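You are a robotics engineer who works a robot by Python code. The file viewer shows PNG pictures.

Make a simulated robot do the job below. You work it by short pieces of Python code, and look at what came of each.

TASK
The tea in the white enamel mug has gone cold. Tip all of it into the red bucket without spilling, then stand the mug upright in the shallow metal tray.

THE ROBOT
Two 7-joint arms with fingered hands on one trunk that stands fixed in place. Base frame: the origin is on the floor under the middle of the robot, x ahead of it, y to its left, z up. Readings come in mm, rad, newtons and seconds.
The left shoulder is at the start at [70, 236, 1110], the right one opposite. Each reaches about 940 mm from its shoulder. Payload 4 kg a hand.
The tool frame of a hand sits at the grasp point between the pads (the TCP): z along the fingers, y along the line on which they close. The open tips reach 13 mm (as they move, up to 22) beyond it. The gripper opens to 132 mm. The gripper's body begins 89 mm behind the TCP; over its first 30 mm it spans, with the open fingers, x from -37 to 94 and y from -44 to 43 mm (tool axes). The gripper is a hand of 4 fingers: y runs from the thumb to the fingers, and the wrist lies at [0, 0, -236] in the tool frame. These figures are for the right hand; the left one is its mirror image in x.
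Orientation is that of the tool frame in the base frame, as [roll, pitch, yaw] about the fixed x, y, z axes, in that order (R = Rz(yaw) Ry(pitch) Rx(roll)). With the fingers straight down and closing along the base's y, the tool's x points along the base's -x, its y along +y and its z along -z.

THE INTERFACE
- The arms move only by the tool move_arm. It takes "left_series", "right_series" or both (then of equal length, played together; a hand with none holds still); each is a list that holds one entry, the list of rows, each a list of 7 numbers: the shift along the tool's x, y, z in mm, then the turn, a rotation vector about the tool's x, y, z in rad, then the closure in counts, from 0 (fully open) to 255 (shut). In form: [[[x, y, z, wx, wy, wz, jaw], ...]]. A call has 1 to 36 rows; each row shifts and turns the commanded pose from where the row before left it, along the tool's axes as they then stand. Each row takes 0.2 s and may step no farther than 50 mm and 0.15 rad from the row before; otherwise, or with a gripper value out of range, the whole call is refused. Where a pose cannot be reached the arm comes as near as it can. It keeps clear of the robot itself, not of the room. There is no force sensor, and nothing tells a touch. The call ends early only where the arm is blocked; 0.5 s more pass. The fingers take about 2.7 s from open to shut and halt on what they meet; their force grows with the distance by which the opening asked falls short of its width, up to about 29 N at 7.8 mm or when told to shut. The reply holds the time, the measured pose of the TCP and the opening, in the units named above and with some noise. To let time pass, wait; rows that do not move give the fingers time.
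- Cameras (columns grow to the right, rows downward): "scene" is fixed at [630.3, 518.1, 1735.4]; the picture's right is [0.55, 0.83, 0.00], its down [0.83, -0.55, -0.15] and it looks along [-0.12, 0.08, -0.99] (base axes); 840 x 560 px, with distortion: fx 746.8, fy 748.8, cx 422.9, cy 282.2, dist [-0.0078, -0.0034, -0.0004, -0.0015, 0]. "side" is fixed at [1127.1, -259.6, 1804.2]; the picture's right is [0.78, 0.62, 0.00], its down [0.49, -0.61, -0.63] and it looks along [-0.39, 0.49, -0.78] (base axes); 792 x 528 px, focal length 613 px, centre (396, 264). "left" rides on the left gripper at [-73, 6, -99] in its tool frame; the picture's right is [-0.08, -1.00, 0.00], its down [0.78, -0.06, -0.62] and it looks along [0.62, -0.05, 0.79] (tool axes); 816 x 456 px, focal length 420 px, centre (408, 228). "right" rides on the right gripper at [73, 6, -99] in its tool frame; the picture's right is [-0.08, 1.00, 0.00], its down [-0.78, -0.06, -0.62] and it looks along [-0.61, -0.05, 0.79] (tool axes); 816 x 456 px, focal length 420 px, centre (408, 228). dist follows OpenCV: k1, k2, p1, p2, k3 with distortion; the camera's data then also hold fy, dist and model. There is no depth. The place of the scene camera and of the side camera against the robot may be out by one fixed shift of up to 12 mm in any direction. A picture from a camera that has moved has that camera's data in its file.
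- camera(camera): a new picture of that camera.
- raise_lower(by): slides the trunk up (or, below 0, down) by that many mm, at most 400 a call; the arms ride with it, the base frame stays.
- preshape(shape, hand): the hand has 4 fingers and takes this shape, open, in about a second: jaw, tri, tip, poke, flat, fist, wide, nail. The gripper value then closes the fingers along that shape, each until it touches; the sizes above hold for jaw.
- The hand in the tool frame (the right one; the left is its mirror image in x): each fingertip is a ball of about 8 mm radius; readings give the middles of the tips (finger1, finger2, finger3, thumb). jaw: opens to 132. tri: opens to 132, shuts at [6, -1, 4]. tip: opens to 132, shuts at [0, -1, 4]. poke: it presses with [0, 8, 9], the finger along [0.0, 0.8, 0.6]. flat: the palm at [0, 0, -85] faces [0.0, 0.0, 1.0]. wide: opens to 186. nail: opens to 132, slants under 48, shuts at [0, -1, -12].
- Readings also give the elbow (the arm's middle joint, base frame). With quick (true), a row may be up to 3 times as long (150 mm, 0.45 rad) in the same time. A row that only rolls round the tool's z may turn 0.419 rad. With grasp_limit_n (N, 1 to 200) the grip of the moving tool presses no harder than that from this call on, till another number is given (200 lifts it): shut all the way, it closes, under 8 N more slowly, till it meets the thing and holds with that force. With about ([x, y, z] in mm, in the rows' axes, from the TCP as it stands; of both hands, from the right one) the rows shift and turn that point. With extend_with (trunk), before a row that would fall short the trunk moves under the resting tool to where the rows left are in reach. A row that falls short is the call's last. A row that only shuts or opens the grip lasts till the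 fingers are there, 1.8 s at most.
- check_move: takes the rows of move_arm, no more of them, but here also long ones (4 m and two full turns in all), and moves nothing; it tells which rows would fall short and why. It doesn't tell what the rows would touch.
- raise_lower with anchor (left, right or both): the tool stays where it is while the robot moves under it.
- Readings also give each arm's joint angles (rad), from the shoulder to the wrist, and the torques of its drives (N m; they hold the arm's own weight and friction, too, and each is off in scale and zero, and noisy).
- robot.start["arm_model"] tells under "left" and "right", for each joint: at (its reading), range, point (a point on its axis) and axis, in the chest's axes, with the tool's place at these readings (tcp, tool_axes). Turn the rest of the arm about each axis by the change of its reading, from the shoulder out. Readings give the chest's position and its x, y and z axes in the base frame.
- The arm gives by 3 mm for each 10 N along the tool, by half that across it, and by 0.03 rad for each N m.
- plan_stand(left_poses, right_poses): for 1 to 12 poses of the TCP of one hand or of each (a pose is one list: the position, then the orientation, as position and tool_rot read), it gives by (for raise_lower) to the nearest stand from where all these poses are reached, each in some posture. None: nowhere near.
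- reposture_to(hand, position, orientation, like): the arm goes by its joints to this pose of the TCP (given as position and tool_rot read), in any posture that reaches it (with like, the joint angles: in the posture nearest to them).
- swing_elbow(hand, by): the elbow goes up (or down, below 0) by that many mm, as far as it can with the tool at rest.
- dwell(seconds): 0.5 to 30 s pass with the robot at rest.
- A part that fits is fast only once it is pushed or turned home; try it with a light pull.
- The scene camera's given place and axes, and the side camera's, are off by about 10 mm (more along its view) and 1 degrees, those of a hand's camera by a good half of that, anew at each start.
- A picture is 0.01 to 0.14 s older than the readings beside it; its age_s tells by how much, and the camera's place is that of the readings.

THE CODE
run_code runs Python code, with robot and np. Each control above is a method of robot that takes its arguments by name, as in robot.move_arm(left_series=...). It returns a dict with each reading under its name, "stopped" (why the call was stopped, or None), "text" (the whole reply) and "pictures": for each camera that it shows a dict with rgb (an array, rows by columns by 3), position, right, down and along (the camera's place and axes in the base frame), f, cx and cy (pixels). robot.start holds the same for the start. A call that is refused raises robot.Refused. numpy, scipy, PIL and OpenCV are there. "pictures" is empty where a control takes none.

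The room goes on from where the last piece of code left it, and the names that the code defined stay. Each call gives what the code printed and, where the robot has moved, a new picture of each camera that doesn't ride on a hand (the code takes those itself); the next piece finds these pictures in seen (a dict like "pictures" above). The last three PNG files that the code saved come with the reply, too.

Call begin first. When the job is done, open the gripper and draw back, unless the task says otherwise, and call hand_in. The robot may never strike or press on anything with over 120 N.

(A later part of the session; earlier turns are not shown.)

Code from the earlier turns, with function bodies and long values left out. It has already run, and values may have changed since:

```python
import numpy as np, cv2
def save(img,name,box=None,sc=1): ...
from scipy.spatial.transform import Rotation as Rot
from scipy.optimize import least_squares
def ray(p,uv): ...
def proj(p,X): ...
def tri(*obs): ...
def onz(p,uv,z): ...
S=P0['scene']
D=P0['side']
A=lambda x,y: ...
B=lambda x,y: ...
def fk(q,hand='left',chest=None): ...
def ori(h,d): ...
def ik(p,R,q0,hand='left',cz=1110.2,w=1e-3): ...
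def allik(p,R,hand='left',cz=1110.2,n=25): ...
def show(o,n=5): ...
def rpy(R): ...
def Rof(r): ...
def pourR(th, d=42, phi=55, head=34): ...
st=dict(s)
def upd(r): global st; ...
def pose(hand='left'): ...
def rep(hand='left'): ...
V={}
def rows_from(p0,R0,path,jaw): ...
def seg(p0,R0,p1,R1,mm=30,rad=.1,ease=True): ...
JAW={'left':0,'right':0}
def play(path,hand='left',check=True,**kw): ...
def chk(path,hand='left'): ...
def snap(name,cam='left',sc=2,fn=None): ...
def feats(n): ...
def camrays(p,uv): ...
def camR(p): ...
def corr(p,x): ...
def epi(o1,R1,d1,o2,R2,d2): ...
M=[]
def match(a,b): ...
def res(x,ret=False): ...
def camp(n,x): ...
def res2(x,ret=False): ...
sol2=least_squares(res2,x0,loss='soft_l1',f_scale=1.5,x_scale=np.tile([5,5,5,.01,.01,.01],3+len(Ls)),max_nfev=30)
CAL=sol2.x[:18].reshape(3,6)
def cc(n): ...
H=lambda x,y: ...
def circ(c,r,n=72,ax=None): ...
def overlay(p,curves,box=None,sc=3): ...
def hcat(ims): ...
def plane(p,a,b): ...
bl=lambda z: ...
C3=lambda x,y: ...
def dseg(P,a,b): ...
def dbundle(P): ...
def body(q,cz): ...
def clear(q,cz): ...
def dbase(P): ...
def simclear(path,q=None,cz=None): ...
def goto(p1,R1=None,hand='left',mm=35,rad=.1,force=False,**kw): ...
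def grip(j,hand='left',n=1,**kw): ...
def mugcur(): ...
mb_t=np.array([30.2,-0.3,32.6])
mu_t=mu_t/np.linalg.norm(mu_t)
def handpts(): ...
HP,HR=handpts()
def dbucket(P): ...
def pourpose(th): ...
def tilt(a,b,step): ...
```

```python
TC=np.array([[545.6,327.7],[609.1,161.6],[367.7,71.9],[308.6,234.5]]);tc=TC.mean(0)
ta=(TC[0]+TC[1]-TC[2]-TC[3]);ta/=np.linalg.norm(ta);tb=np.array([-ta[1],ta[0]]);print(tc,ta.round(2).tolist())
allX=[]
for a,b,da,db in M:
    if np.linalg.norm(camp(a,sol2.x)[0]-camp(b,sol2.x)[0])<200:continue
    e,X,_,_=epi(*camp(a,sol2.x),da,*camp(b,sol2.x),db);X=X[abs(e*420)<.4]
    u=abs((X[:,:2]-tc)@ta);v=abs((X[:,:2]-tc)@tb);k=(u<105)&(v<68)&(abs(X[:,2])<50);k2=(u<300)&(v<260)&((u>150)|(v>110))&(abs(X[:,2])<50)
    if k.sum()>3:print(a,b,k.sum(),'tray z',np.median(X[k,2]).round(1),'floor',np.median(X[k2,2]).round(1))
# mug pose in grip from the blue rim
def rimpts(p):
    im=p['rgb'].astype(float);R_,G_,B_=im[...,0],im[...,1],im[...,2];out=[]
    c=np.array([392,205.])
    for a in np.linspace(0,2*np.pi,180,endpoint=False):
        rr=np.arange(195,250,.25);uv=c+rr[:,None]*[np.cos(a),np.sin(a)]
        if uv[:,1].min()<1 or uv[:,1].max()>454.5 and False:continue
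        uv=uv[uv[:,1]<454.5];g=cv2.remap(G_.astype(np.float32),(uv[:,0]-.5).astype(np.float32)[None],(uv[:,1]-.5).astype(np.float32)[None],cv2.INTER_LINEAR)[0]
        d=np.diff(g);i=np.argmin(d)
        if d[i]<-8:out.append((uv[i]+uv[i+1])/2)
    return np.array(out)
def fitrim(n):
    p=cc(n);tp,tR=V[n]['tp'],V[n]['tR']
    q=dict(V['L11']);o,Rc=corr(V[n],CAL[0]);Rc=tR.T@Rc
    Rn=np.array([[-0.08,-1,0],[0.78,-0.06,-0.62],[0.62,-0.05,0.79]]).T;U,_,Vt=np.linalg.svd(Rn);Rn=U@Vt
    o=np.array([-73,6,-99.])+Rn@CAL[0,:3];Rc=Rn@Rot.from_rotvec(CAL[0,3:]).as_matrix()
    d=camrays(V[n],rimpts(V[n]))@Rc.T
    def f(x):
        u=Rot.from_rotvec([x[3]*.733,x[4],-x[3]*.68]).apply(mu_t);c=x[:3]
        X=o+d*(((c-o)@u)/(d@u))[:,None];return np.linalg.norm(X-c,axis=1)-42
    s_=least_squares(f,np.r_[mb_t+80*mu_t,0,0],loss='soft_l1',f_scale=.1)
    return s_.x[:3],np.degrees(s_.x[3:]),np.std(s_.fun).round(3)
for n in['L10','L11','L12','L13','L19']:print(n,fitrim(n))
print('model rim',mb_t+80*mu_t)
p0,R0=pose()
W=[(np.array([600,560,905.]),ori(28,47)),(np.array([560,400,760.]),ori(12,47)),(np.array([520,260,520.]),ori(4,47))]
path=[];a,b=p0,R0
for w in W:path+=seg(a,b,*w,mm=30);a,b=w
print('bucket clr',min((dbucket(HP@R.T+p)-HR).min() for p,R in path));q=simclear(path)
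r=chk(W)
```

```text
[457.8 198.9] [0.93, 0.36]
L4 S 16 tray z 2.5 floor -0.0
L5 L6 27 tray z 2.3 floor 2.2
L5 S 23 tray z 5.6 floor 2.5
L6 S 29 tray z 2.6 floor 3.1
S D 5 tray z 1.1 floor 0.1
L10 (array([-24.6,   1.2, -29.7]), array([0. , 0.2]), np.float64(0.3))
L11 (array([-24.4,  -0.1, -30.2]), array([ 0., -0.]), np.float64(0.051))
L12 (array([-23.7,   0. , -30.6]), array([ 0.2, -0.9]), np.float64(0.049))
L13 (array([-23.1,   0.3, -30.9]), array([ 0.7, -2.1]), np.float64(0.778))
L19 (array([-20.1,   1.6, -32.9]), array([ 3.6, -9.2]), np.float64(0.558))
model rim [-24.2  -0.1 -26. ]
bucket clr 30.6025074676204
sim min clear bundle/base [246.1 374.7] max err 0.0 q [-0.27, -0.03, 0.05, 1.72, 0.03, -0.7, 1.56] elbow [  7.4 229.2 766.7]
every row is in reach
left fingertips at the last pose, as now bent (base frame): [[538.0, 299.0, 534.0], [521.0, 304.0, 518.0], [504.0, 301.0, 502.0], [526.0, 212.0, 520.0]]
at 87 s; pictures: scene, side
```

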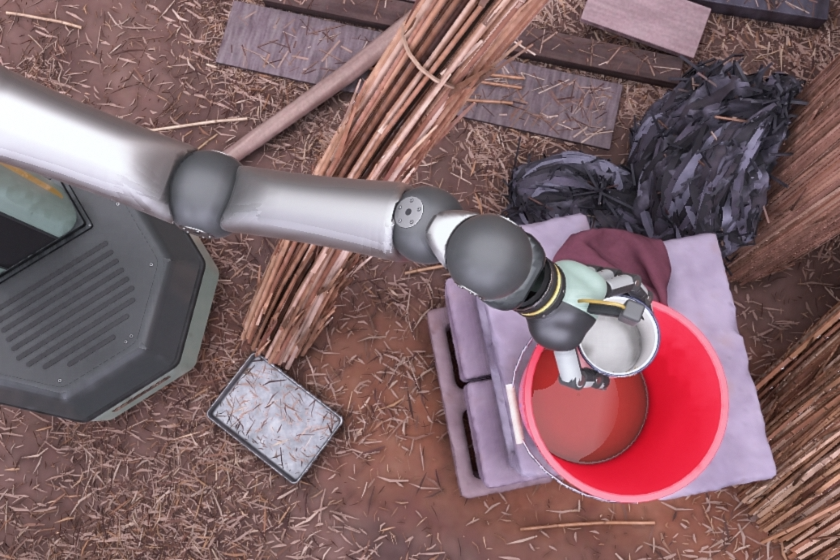

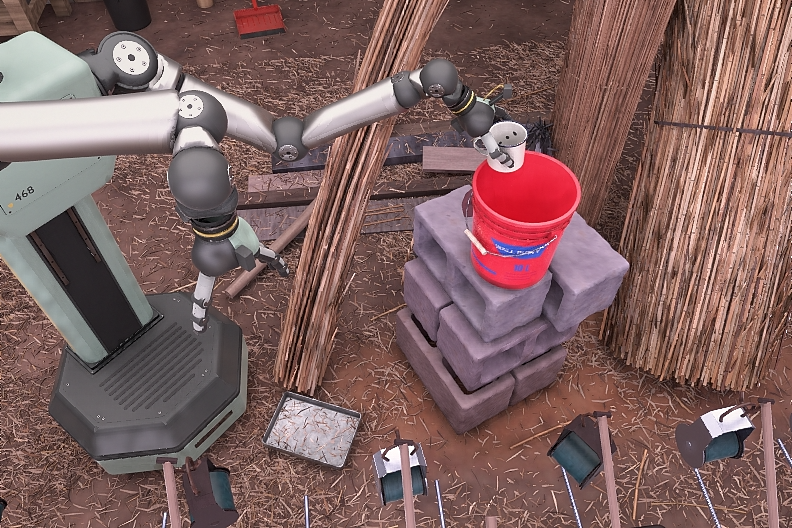

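```python
for w in W:
    ok=goto(*w,mm=30);rep()
    if not ok or np.linalg.norm(pose()[0]-w[0])>8:break
snap('L20')
def fitrim(n):
    Rn=np.array([[-0.08,-1,0],[0.78,-0.06,-0.62],[0.62,-0.05,0.79]]).T;U,_,Vt=np.linalg.svd(Rn);Rn=U@Vt
    o=np.array([-73,6,-99.])+Rn@CAL[0,:3];Rc=Rn@Rot.from_rotvec(CAL[0,3:]).as_matrix()
    d=camrays(V[n],rimpts(V[n]))@Rc.T
    def f(x):
        u=Rot.from_rotvec([x[3]*.733,x[4],-x[3]*.68]).apply(mu_t);c=x[:3]
        X=o+d*(((c-o)@u)/(d@u))[:,None];return np.linalg.norm(X-c,axis=1)-42
    x=least_squares(lambda y:f(np.r_[y,0,0]),[-24,0,-30],loss='cauchy',f_scale=.2).x
    s_=least_squares(f,np.r_[x,0,0],loss='cauchy',f_scale=.05)
    return s_.x[:3],np.degrees(s_.x[3:]),np.median(abs(s_.fun)).round(3),len(d)
for n in['L10','L11','L12','L13','L19','L20']:print(n,fitrim(n))
```

```text
err [ 0.5 -0.6  0.5] [-0.2 -0.  -0.1]
t 90.0 left [600.5 559.4 905.5] [-3.137, 0.749, -2.652] w 71.0 
  q [0.567, 0.141, 0.698, 1.904, -0.463, -1.71, 1.724] elbow [272.6, 308.5, 835.9] chest [3.9, 2.7, 1109.9] 
  tq [17.65, 7.29, -1.61, 6.42, 0.13, 0.97, -0.06]
err [0.  0.6 0. ] [-0.2 -0.   0.1]
t 93.1 left [560.  400.6 760. ] [-3.137, 0.75, -2.928] w 71.5 
  q [0.176, -0.216, 0.695, 2.115, -0.703, -1.421, 1.74] elbow [154.4, 181.4, 775.1] chest [4.1, 1.5, 1109.6] 
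  tq [12.56, 1.17, -1.93, 7.65, 0.07, 0.96, -0.01]
err [-1.4 -1.   0.3] [0.1 0.2 0.3]
t 96.3 left [518.6 259.  520.3] [3.139, 0.748, -3.069] w 71.5 
  q [-0.278, 0.086, -0.059, 1.737, 0.082, -0.71, 1.676] elbow [6.5, 263.3, 767.7] chest [3.1, 1.2, 1109.2] 
  tq [6.57, 0.29, 1.57, 9.32, 0.2, 0.96, -0.03]
L10 (array([-24.6,   1.3, -29.7]), array([0.1, 0.1]), np.float64(0.033), 145)
L11 (array([-24.4,  -0.1, -30.2]), array([0.1, 0. ]), np.float64(0.033), 145)
L12 (array([-23.7,   0.1, -30.6]), array([ 0.2, -0.9]), np.float64(0.031), 145)
L13 (array([-23.2,   0.1, -30.9]), array([-0. , -1.9]), np.float64(0.032), 145)
L19 (array([-21.7,   0.2, -31.7]), array([ 0.1, -3.9]), np.float64(0.038), 145)
L20 (array([-21.2,   0.6, -31.8]), array([ 0.6, -5.2]), np.float64(0.025), 145)
at 96 s; pictures: scene, side, L20.png
```

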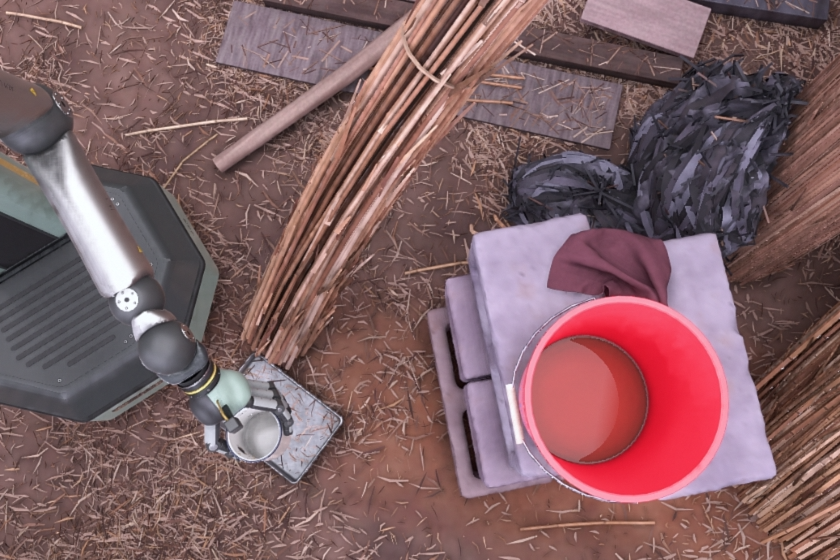

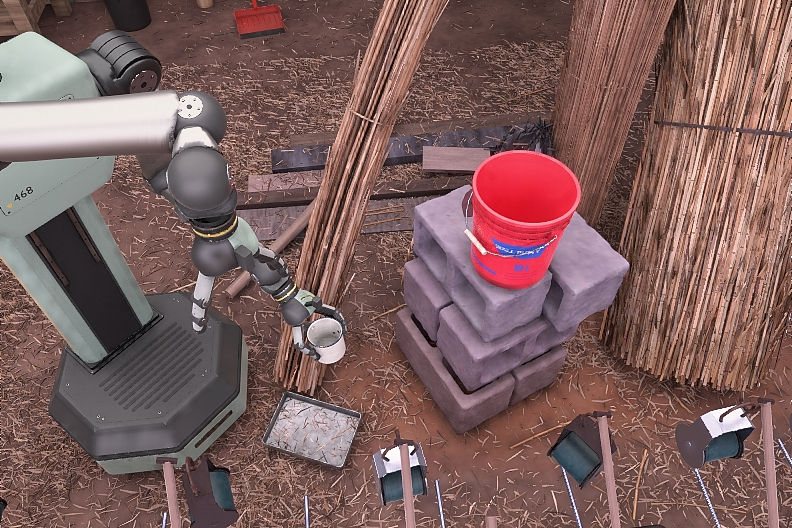

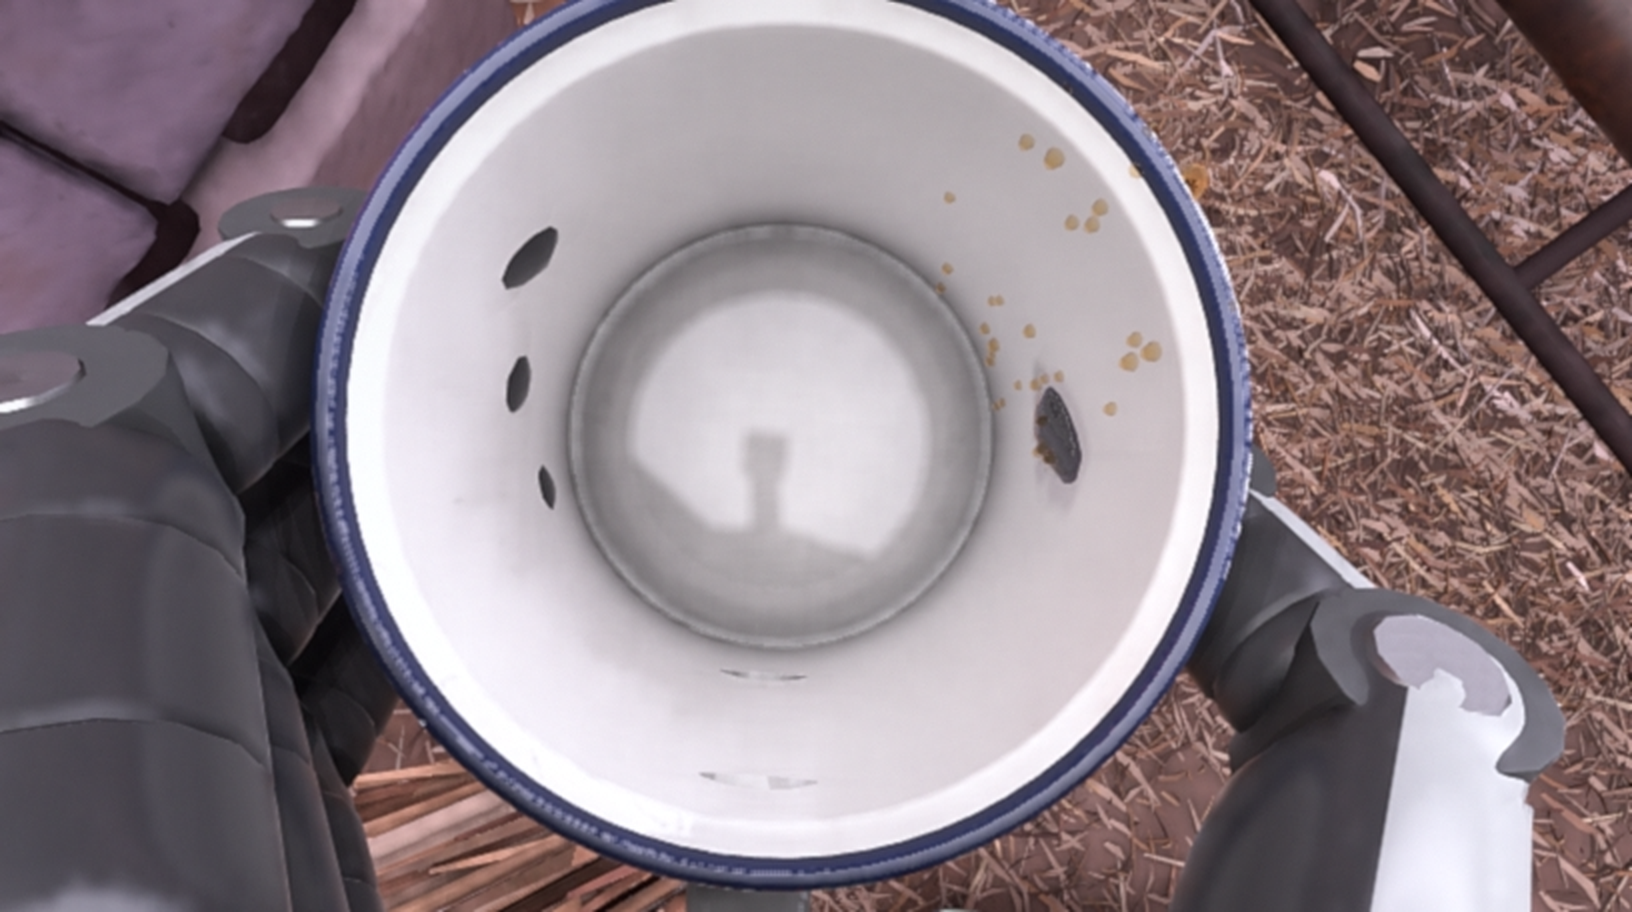

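```python
c_,a_,_,_=fitrim('L20');mu0=mu_t.copy()
def mugstate(n):
    c_,a_,_,_=fitrim(n);u=Rot.from_rotvec(np.radians([a_[0]*.733,a_[1],-a_[0]*.68])).apply(mu0)
    return c_-(83.0)*u,u
print(mugstate('L11'),mb_t);b_,u_=mugstate('L20');print(b_,u_.round(3).tolist(),'dip for upright',np.degrees(np.arctan2(-u_[2],-u_[0])))
tgt=np.r_[tc+38*ta-8*tb];print(tgt)
Rp=ori(4,52.5)
A1=np.r_[tgt+[5,0],520];path=seg(*pose(),A1,Rp);q=simclear(path)
for dz in(0,-150,-310):print(dz,clear(q,1109+dz))
q2=simclear(seg(A1-[0,0,310],Rp,np.r_[tgt,48],Rp),q,799)
goto(A1,Rp,mm=25);rep()
upd(robot.raise_lower(by=-160));rep();print(st['right_position'],clear(np.array(st['left_joint angles']),st['chest position'][2]))
```

```text
(array([32.1, -0.4, 30.6]), array([-0.7,  0. , -0.7])) [30.2 -0.3 32.6]
[29.5 -0.4 33.9] [-0.611, 0.013, -0.791] dip for upright 52.31594953486416
[496.1 205. ]
sim min clear bundle/base [249.8 332.8] max err 0.0 q [-0.27, 0.03, -0.19, 1.76, 0.25, -0.84, 1.58] elbow [  7.8 243.  766.9]
0 (np.float64(264.1204070947588), np.float64(332.70179159011604))
-150 (np.float64(188.2750761014393), np.float64(248.70179159011604))
-310 (np.float64(118.39294413641497), np.float64(112.50585670548318))
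sim min clear bundle/base [53.4 61.8] max err 0.0 q [-0.1, -0.0, -0.16, 1.11, 0.16, -0.37, 1.68] elbow [ 67.5 230.7 451.2]
err [-1.1  0.2 -1.1] [ 0.   0.1 -0.2]
t 97.5 left [500.  205.2 518.9] [3.141, 0.653, -3.075] w 71.5 
  q [-0.272, 0.044, -0.188, 1.768, 0.25, -0.836, 1.585] elbow [6.3, 246.8, 767.1] chest [3.5, 0.4, 1109.9] 
  tq [5.6, -1.17, 0.89, 9.16, -0.06, 0.77, -0.06]
t 100.0 left [500.7 204.7 359.2] [-3.14, 0.653, -3.075] w 71.5 
  q [-0.272, 0.047, -0.19, 1.768, 0.25, -0.836, 1.588] elbow [6.2, 245.7, 607.1] chest [2.8, 1.5, 949.6] 
  tq [6.45, -1.73, 0.8, 8.65, -0.07, 0.91, 0.01]
[605.6, 24.8, 889.6] (np.float64(183.11490794922173), np.float64(244.36840056628262))
at 100 s; pictures: scene, side
```

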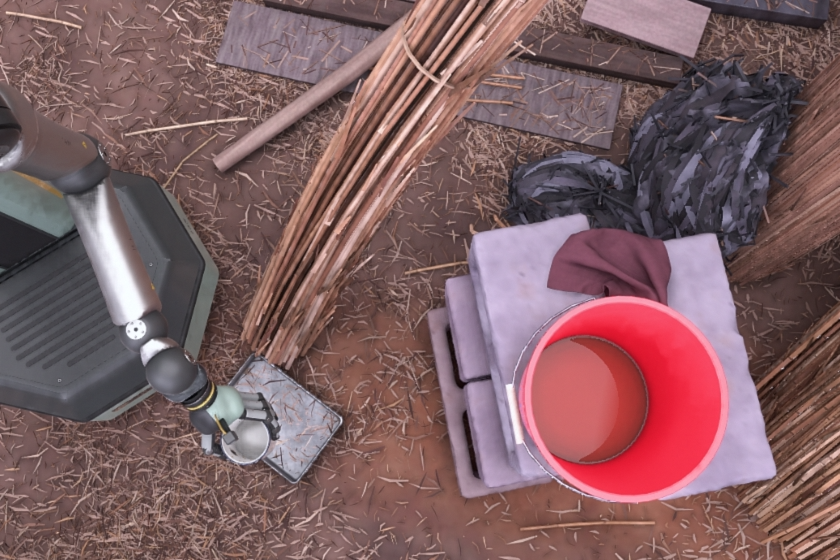

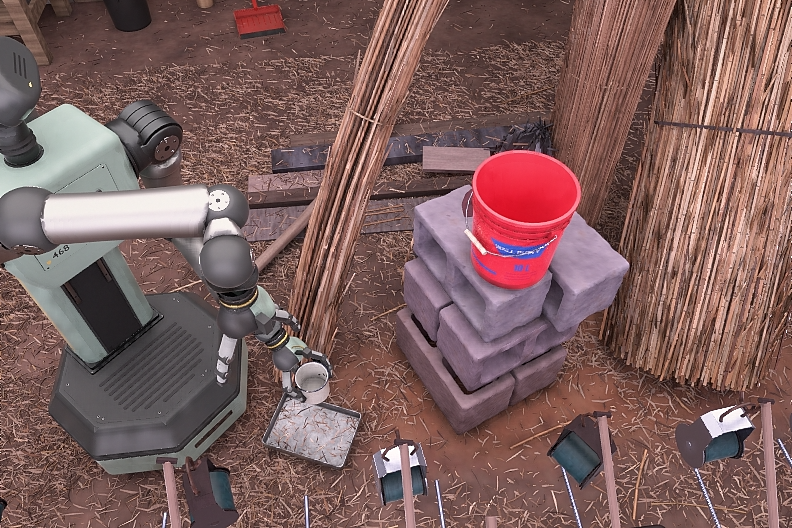

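```python
upd(robot.raise_lower(by=-150));rep();print(st['right_position'],clear(np.array(st['left_joint angles']),st['chest position'][2]))
snap('L21',sc=0);b_,u_=mugstate('L21');dip=np.degrees(np.arctan2(-u_[2],-u_[0]));print(b_,u_.round(3).tolist(),dip)
Rp=ori(4,dip);A2=np.r_[tgt,55]-Rp@b_
r=chk([(A2,Rp),(A2-[0,0,60],Rp)])
goto(A2,Rp,mm=15);rep();print(clear(np.array(st['left_joint angles']),st['chest position'][2]))
snap('L22',sc=0);b_,u_=mugstate('L22');p,R=pose();print('base',p+R@b_,'axis',(R@u_).round(3).tolist())
def mugcur():
    p,R=pose();u=R@u_;b=p+R@b_;e1=R[:,1]-u*(u@R[:,1]);e1/=np.linalg.norm(e1);Ax=np.c_[e1,np.cross(u,e1),u]
    return [circ(b+83*u,44,36,Ax),circ(b+3*u,39,36,Ax)]
tray=np.vstack([np.linspace(np.r_[TC[i],30],np.r_[TC[(i+1)%4],30],30) for i in range(4)])
save(overlay(cc('L22'),[tray[:60]],None,2),'a.png')
save(hcat([overlay(cc(snap('S22','scene',0)),mugcur(),(170,310,370,500),4),overlay(cc(snap('D22','side',0)),mugcur(),(240,350,380,480),6)]),'b.png')
```

```text
t 102.5 left [500.5 205.9 209.1] [-3.14, 0.653, -3.075] w 71.5 
  q [-0.271, 0.044, -0.188, 1.766, 0.248, -0.836, 1.587] elbow [5.2, 245.6, 459.7] chest [1.7, 1.5, 801.5] 
  tq [6.8, -1.77, 0.4, 8.75, -0.02, 0.89, 0.0]
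[605.5, 25.1, 739.9] (np.float64(119.22821355044204), np.float64(115.55353481493654))
[29.6 -0.6 33.9] [-0.611, 0.016, -0.791] 52.31458329087256
every row is in reach
left fingertips at the last pose, as now bent (base frame): [[519.0, 247.0, 50.0], [501.0, 253.0, 35.0], [484.0, 250.0, 21.0], [506.0, 161.0, 37.0]]
err [ 2.2  0.2 -0.4] [ 0.4  0.  -0.1]
t 105.7 left [500.9 206.   99.5] [3.133, 0.658, -3.079] w 71.5 
  q [-0.178, 0.014, -0.162, 1.36, 0.182, -0.527, 1.648] elbow [40.6, 232.4, 452.3] chest [2.7, 0.5, 798.8] 
  tq [7.6, -1.22, 0.78, 8.09, 0.08, 0.92, 0.05]
(np.float64(79.04549619825883), np.float64(72.03098609008197))
base [498.1 205.4  54.6] axis [0.001, 0.01, 1.0]
at 106 s; pictures: scene, side, a.png, b.png
```

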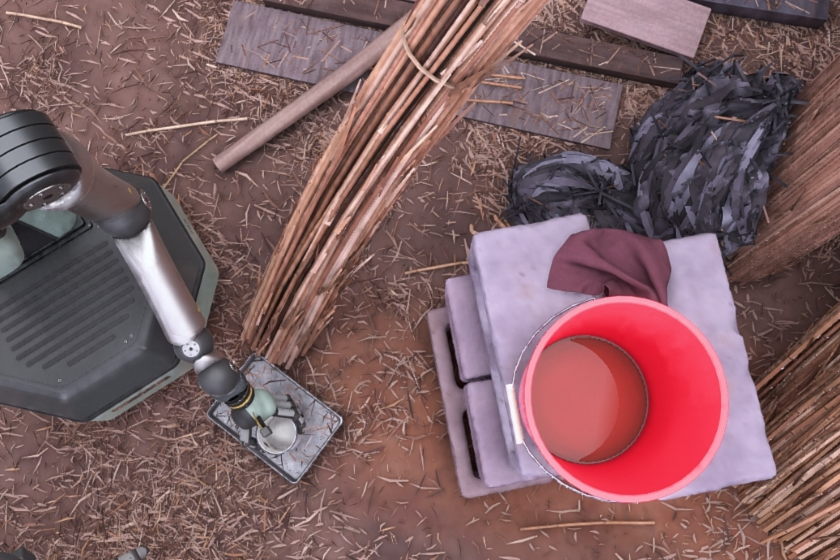

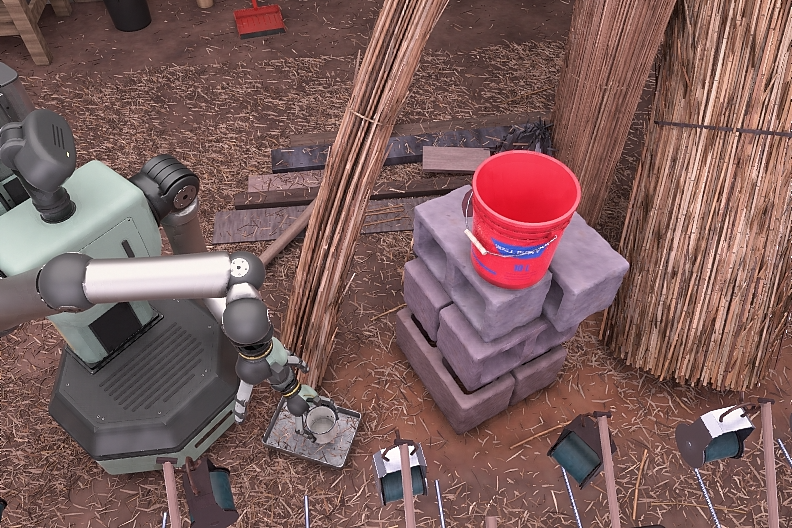

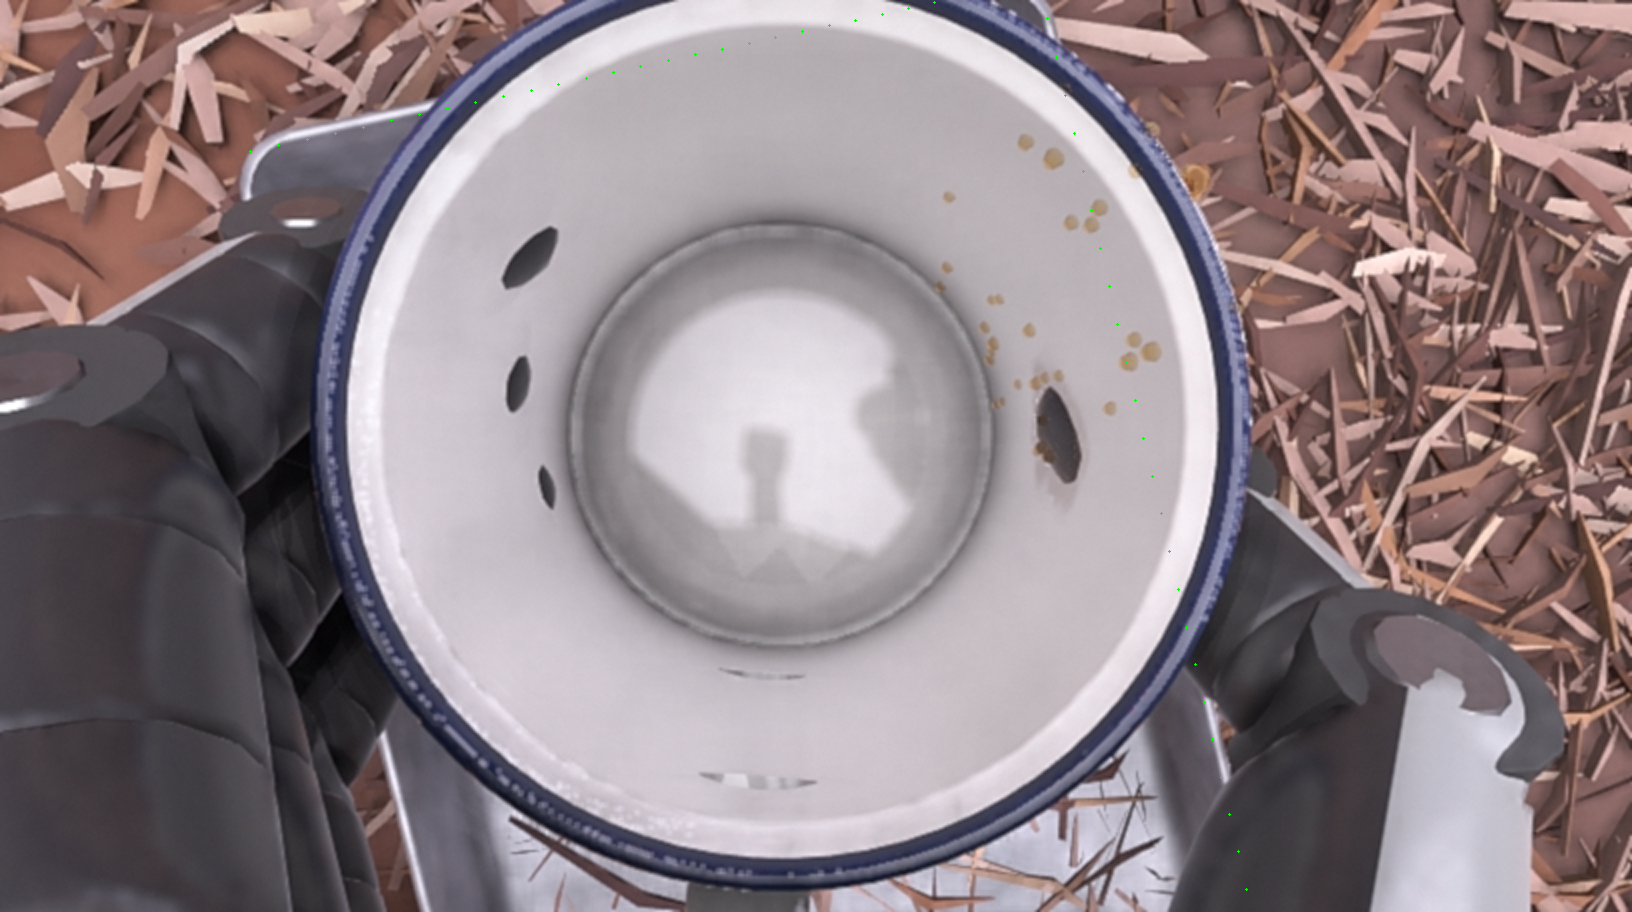

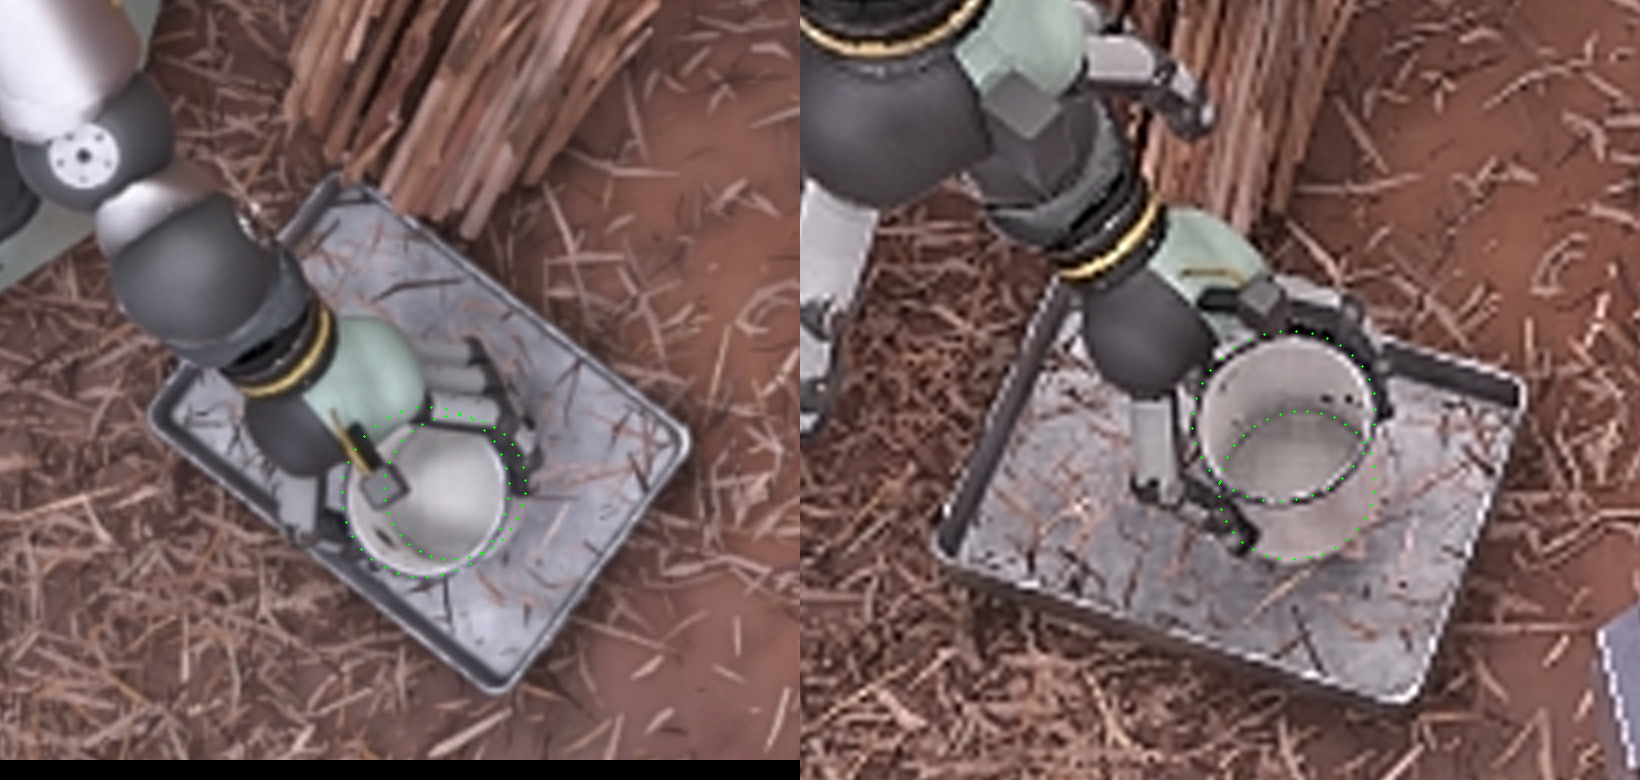

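```python
def rel(d,n=1,hand='left',**kw):
    p,R=pose(hand);v=(R.T@np.array(d,float)/n).tolist()
    return upd(robot.move_arm(**{hand+'_series':[[v+[0,0,0,JAW[hand]]]*n]},**kw))
def tq(k=4):
    T=[st['left_joint torques']];P=[st['left_position']]
    for i in range(k-1):
        upd(robot.dwell(seconds=.5));T.append(st['left_joint torques']);P.append(st['left_position'])
    return np.mean(T,0),np.mean(P,0)
rel([-1,0,-30],5);rel([0,0,-10],3)
T0,Pm=tq(3);print('base z',(Pm+pose()[1]@b_).round(1),T0.round(2).tolist())
for i in range(9):
    rel([0,0,-2],1);T,Pm=tq(2);bz=(Pm+pose()[1]@b_)
    print(i,'base',bz.round(1),(T-T0).round(2).tolist())
    if T0[5]-T[5]>.45 or bz[2]<-3:break
snap('L23');print(fitrim('L22'),fitrim('L23'))
```

```text
base z [497.1 207.2  14.5] [7.56, -1.68, 0.42, 7.67, 0.18, 0.81, -0.02]
0 base [498.9 205.9  12. ] [0.28, -0.22, 0.27, -0.19, -0.04, 0.02, 0.01]
1 base [497.4 206.3  10.1] [0.32, 0.1, 0.05, 0.05, -0.03, 0.02, 0.02]
2 base [497.3 207.7   8.8] [0.59, -0.31, -0.05, -0.0, -0.04, 0.02, 0.05]
3 base [497.  206.2   6. ] [0.61, -0.24, 0.03, -0.42, -0.0, 0.04, 0.03]
4 base [498.2 205.3   4.1] [0.28, -0.33, -0.02, -0.2, -0.0, 0.0, 0.02]
5 base [497.4 206.7   1.5] [0.45, -0.21, 0.16, -0.36, -0.02, 0.05, 0.05]
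6 base [498.2 206.2   0.2] [0.63, -0.32, -0.1, -0.29, 0.01, 0.06, 0.02]
7 base [497.2 204.2  -2. ] [0.71, -0.38, -0.0, -0.31, 0.02, -0.0, 0.05]
8 base [497.6 204.2  -2.4] [-1.73, 0.82, 0.41, -2.08, 0.08, -0.59, -0.01]
(array([-21.1,   0.7, -31.8]), array([ 0.8, -5. ]), np.float64(0.034), 145) (array([-21.6,   0. , -31.9]), array([-0.4, -4.8]), np.float64(0.032), 145)
at 118 s; pictures: scene, side, L23.png
```

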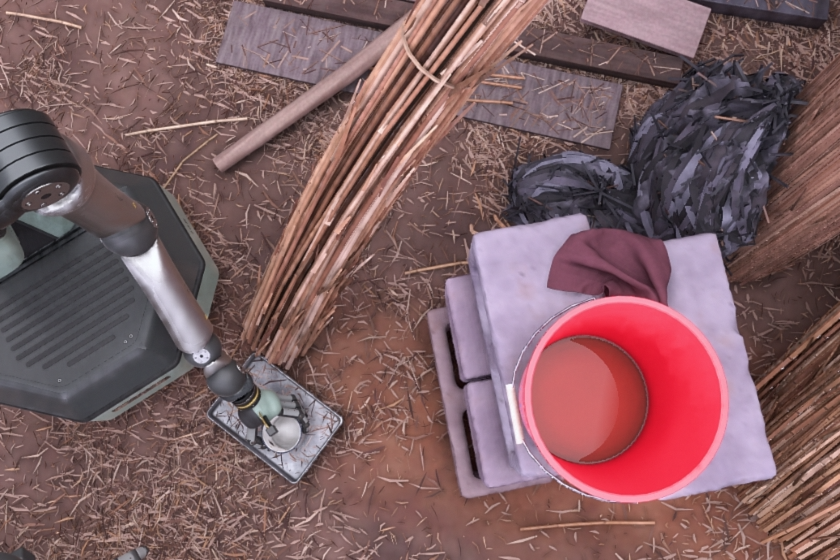

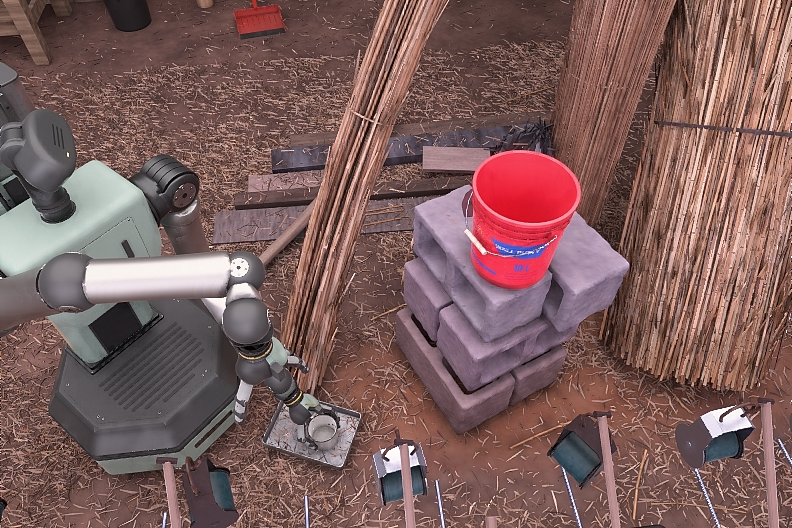

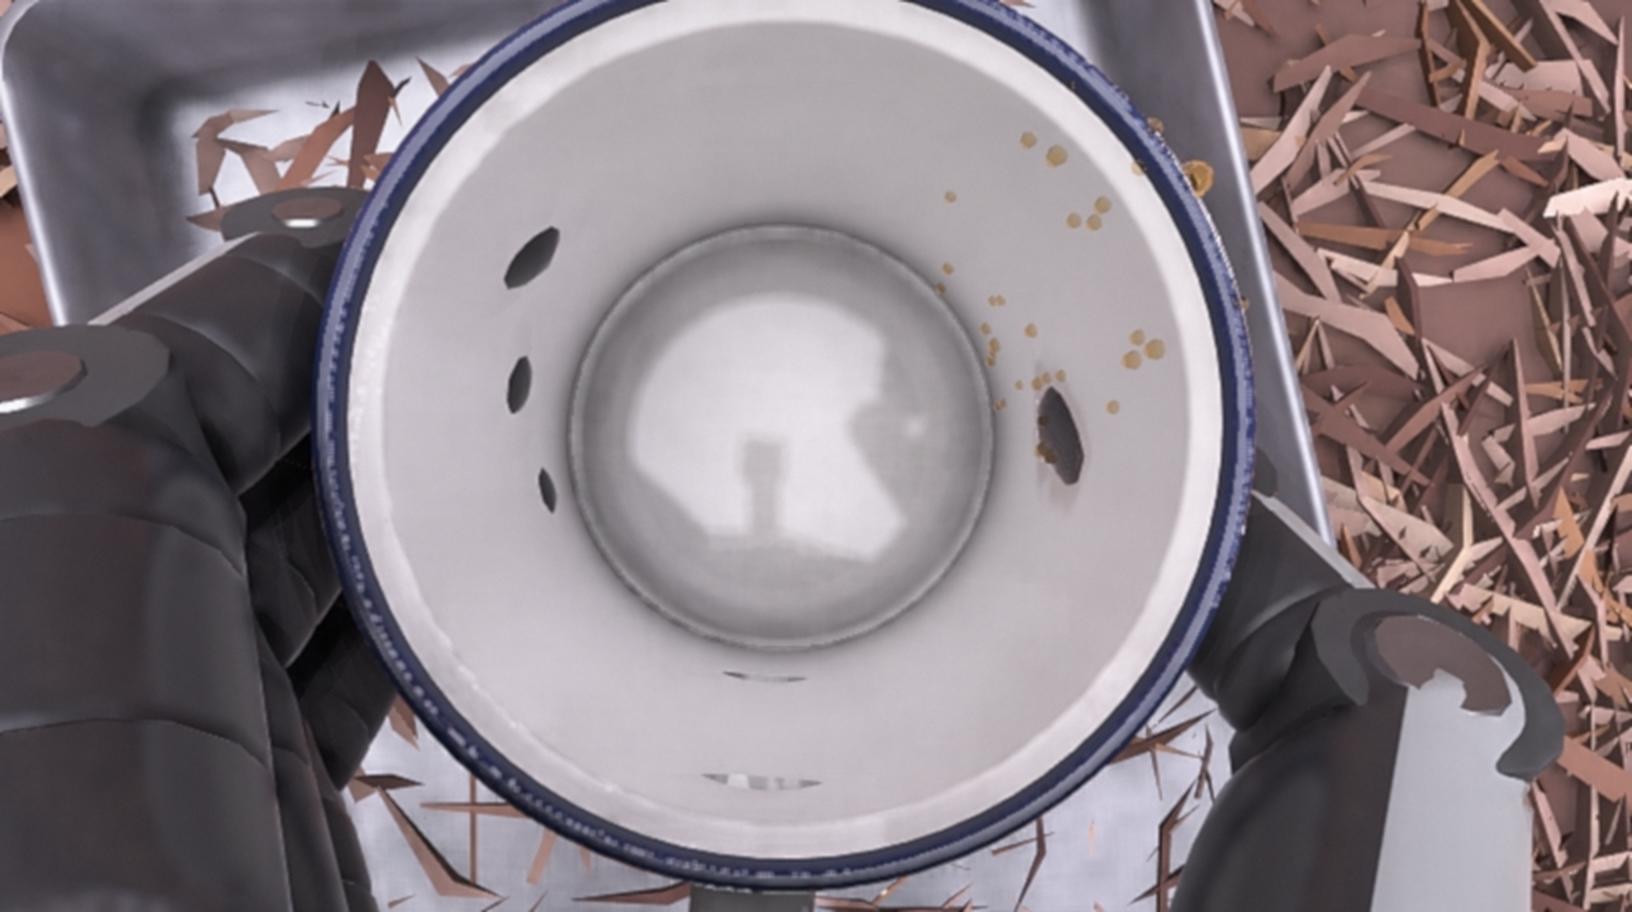

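```python
grip(108,n=2);print(st['left_width']);grip(80,n=2);print(st['left_width']);grip(45,n=2);print(st['left_width'],st['left_fingertips']);rep()
snap('L24');print(fitrim('L24'))
p,R=pose();back=p-50*R[:,2]+[0,0,25];upp=back+[15,0,120]
simclear(seg(p,R,back,R)+seg(back,R,upp,R))
```

```text
75.2
88.2
107.1 [[-22.7, 61.5, 5.3], [1.0, 62.3, 4.7], [22.2, 61.9, 4.6], [0.2, -64.0, 3.7]]
t 121.9 left [499.2 206.6  41.8] [3.134, 0.658, -3.08] w 107.1 
  q [-0.079, -0.009, -0.145, 1.072, 0.159, -0.34, 1.667] elbow [73.4, 226.2, 451.3] chest [2.7, 0.5, 798.8] 
  tq [7.77, -1.76, 0.45, 6.7, 0.16, 0.63, -0.04]
(array([-22.4,  -0.2, -32.8]), array([ 0.1, -4.9]), np.float64(0.029), 145)
sim min clear bundle/base [52.  57.9] max err 0.0 q [-0.33, 0.03, -0.19, 1.85, 0.29, -0.86, 1.53] elbow [-11.7 240.2 460.5]
at 122 s; pictures: scene, side, L24.png
```

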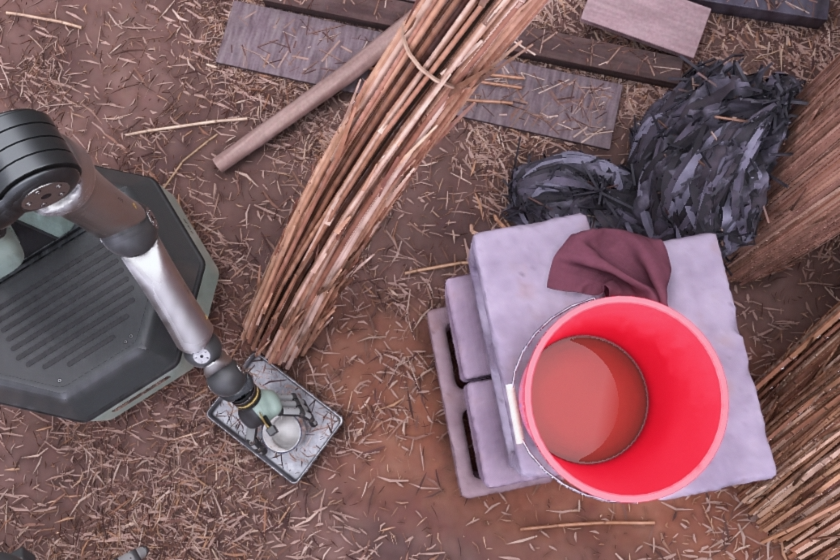

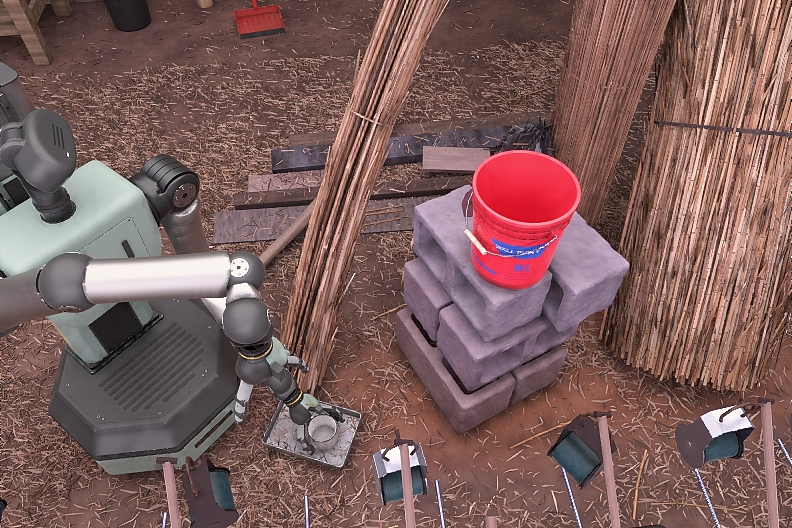

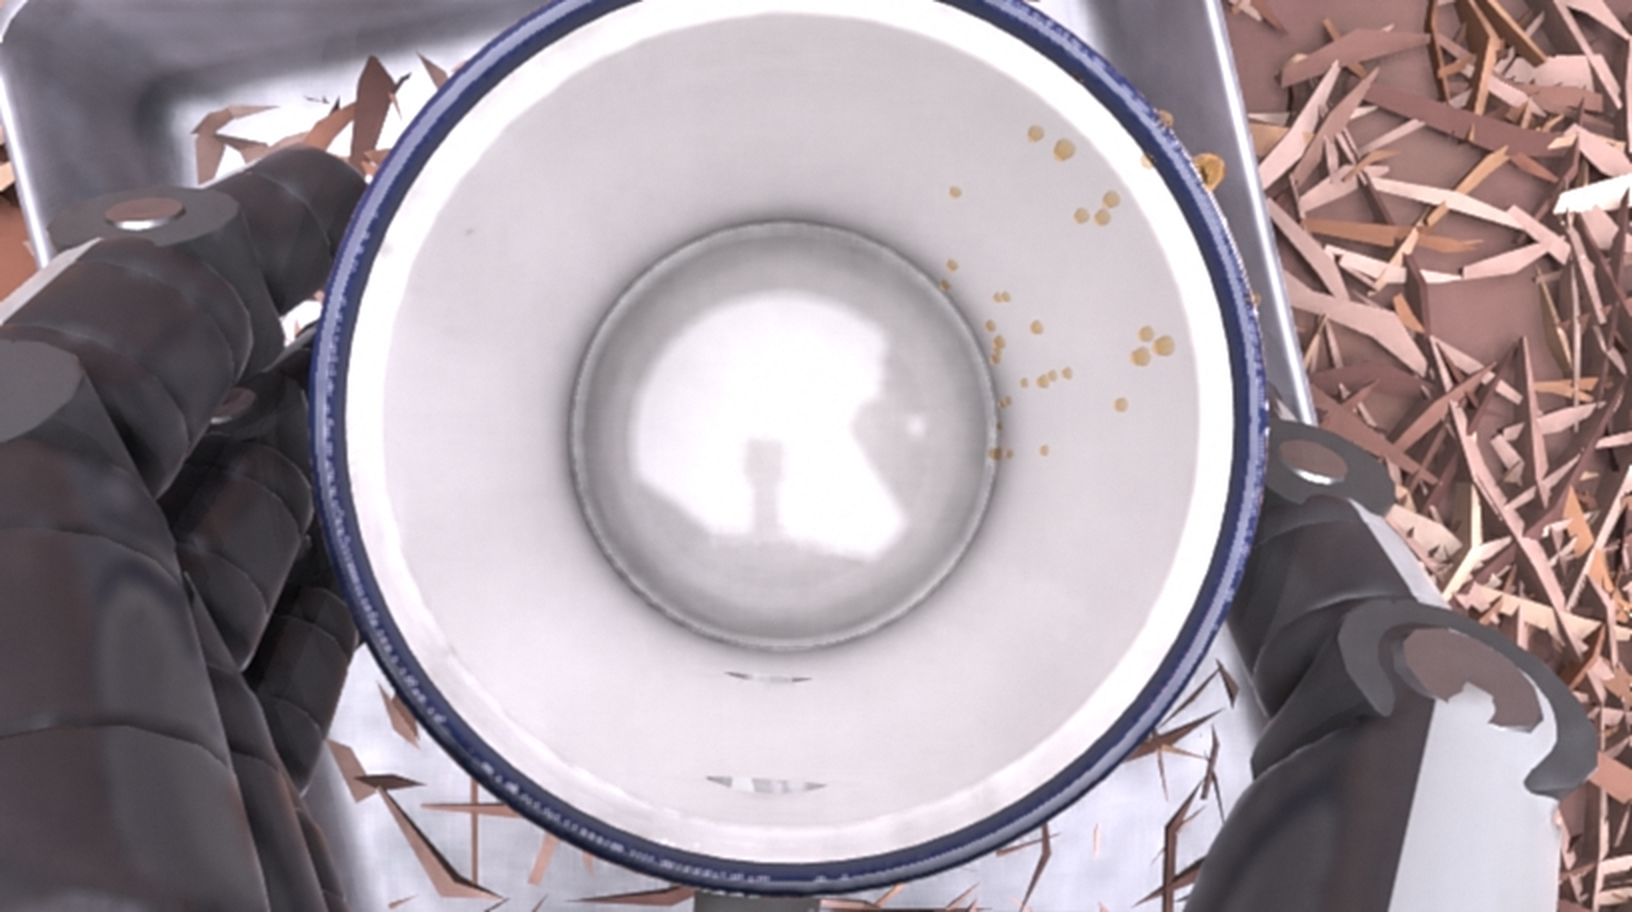

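```python
goto(back,R,mm=10);goto(upp,R,mm=25);grip(0);rep()
snap('L25')
```

```text
err [-0.   1.  -0.6] [-0.2 -0.4  0.1]
err [ 0.4 -1.  -0.4] [-0.   0.2  0.1]
t 128.0 left [484.2 203.3 226. ] [3.134, 0.655, -3.079] w 131.5 
  q [-0.307, 0.122, -0.264, 1.855, 0.305, -0.881, 1.634] elbow [-6.3, 266.6, 457.6] chest [2.5, 0.6, 798.4] 
  tq [4.58, -0.87, 0.95, 8.09, 0.11, 0.66, -0.04]
at 128 s; pictures: scene, side, L25.png
```

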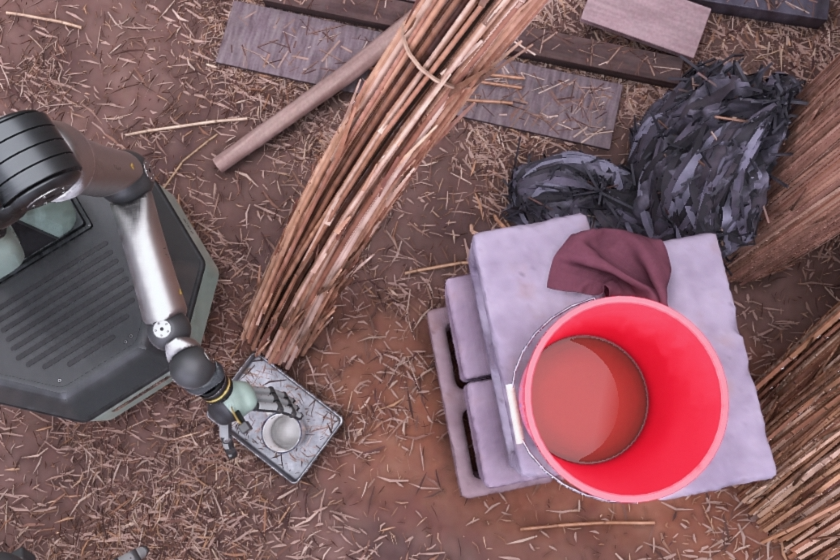

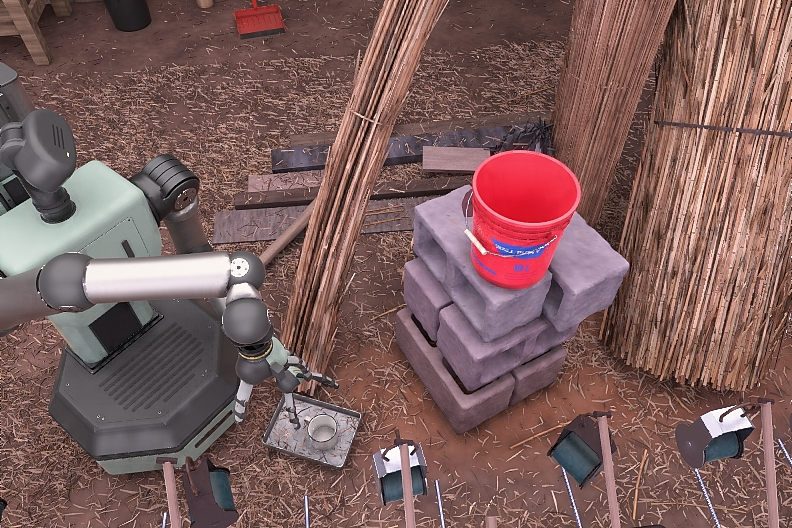

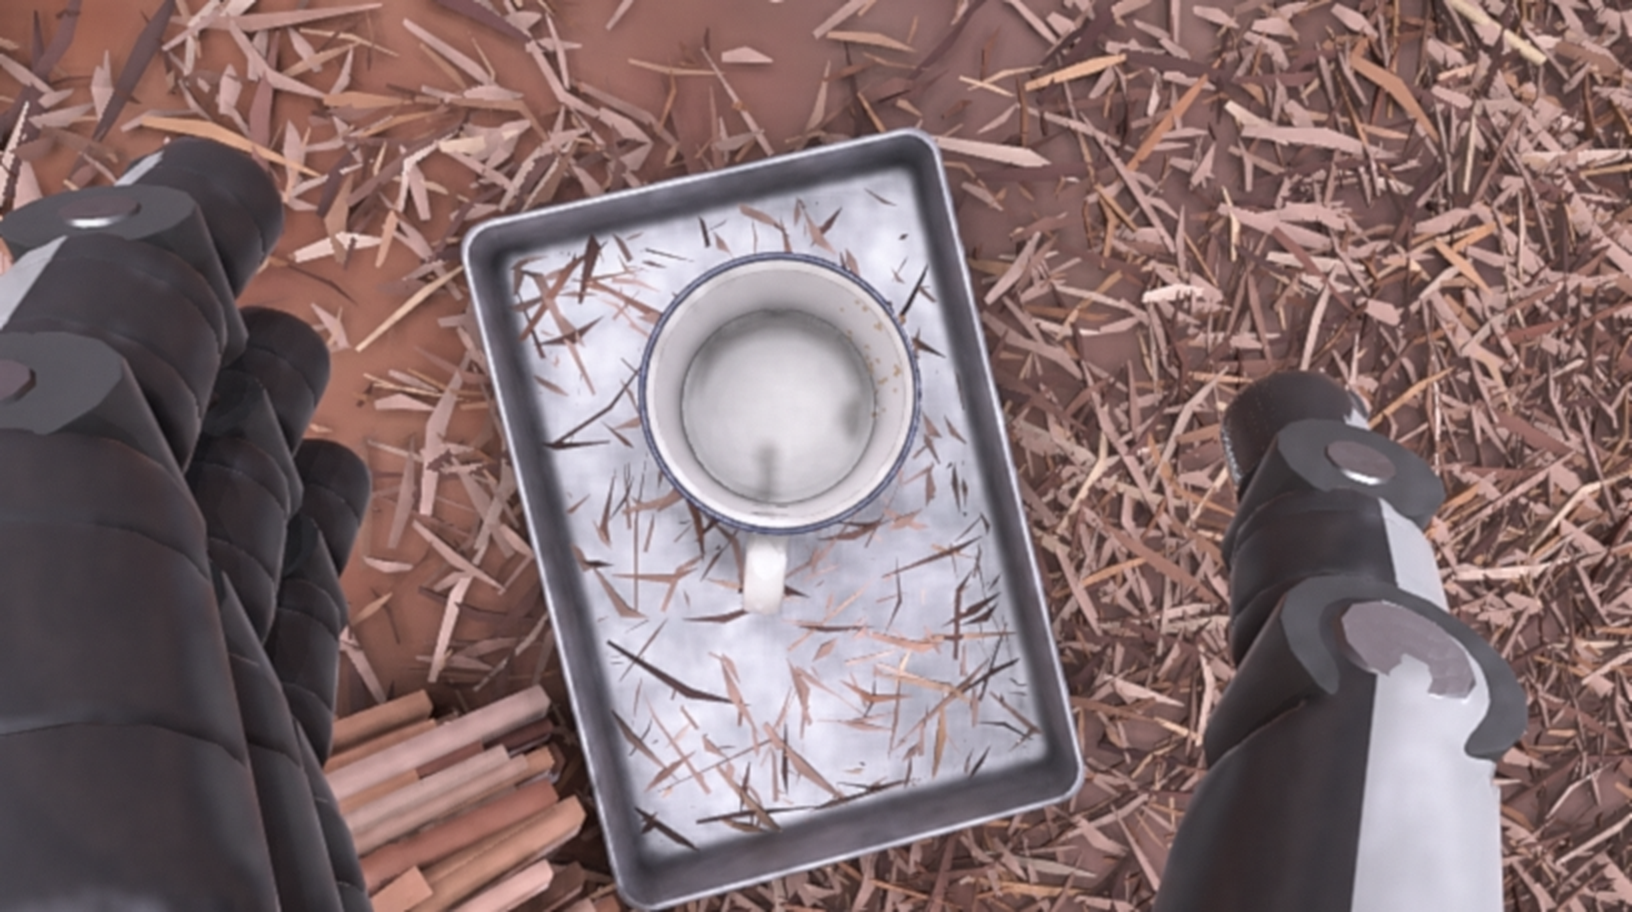

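```python
upd(robot.raise_lower(by=310));rep();upd(robot.dwell(seconds=2))
Sf=snap('Sf','scene',0);Df=snap('Df','side',0)
save(np.hstack([S['rgb'][180:520,420:800],Sf['rgb'][180:520,420:800]]),'a.png',None,2.2)
save(np.hstack([D['rgb'][130:490,250:650],Df['rgb'][130:490,250:650]]),'b.png',None,2.2)
```

```text
t 132.2 left [486.2 204.8 535.2] [3.134, 0.655, -3.079] w 131.6 
  q [-0.309, 0.127, -0.269, 1.859, 0.307, -0.883, 1.639] elbow [-2.9, 269.8, 766.2] chest [2.3, 1.0, 1107.9] 
  tq [4.07, -0.07, 0.97, 8.73, 0.13, 0.54, -0.04]
at 134 s; pictures: scene, side, a.png, b.png
```

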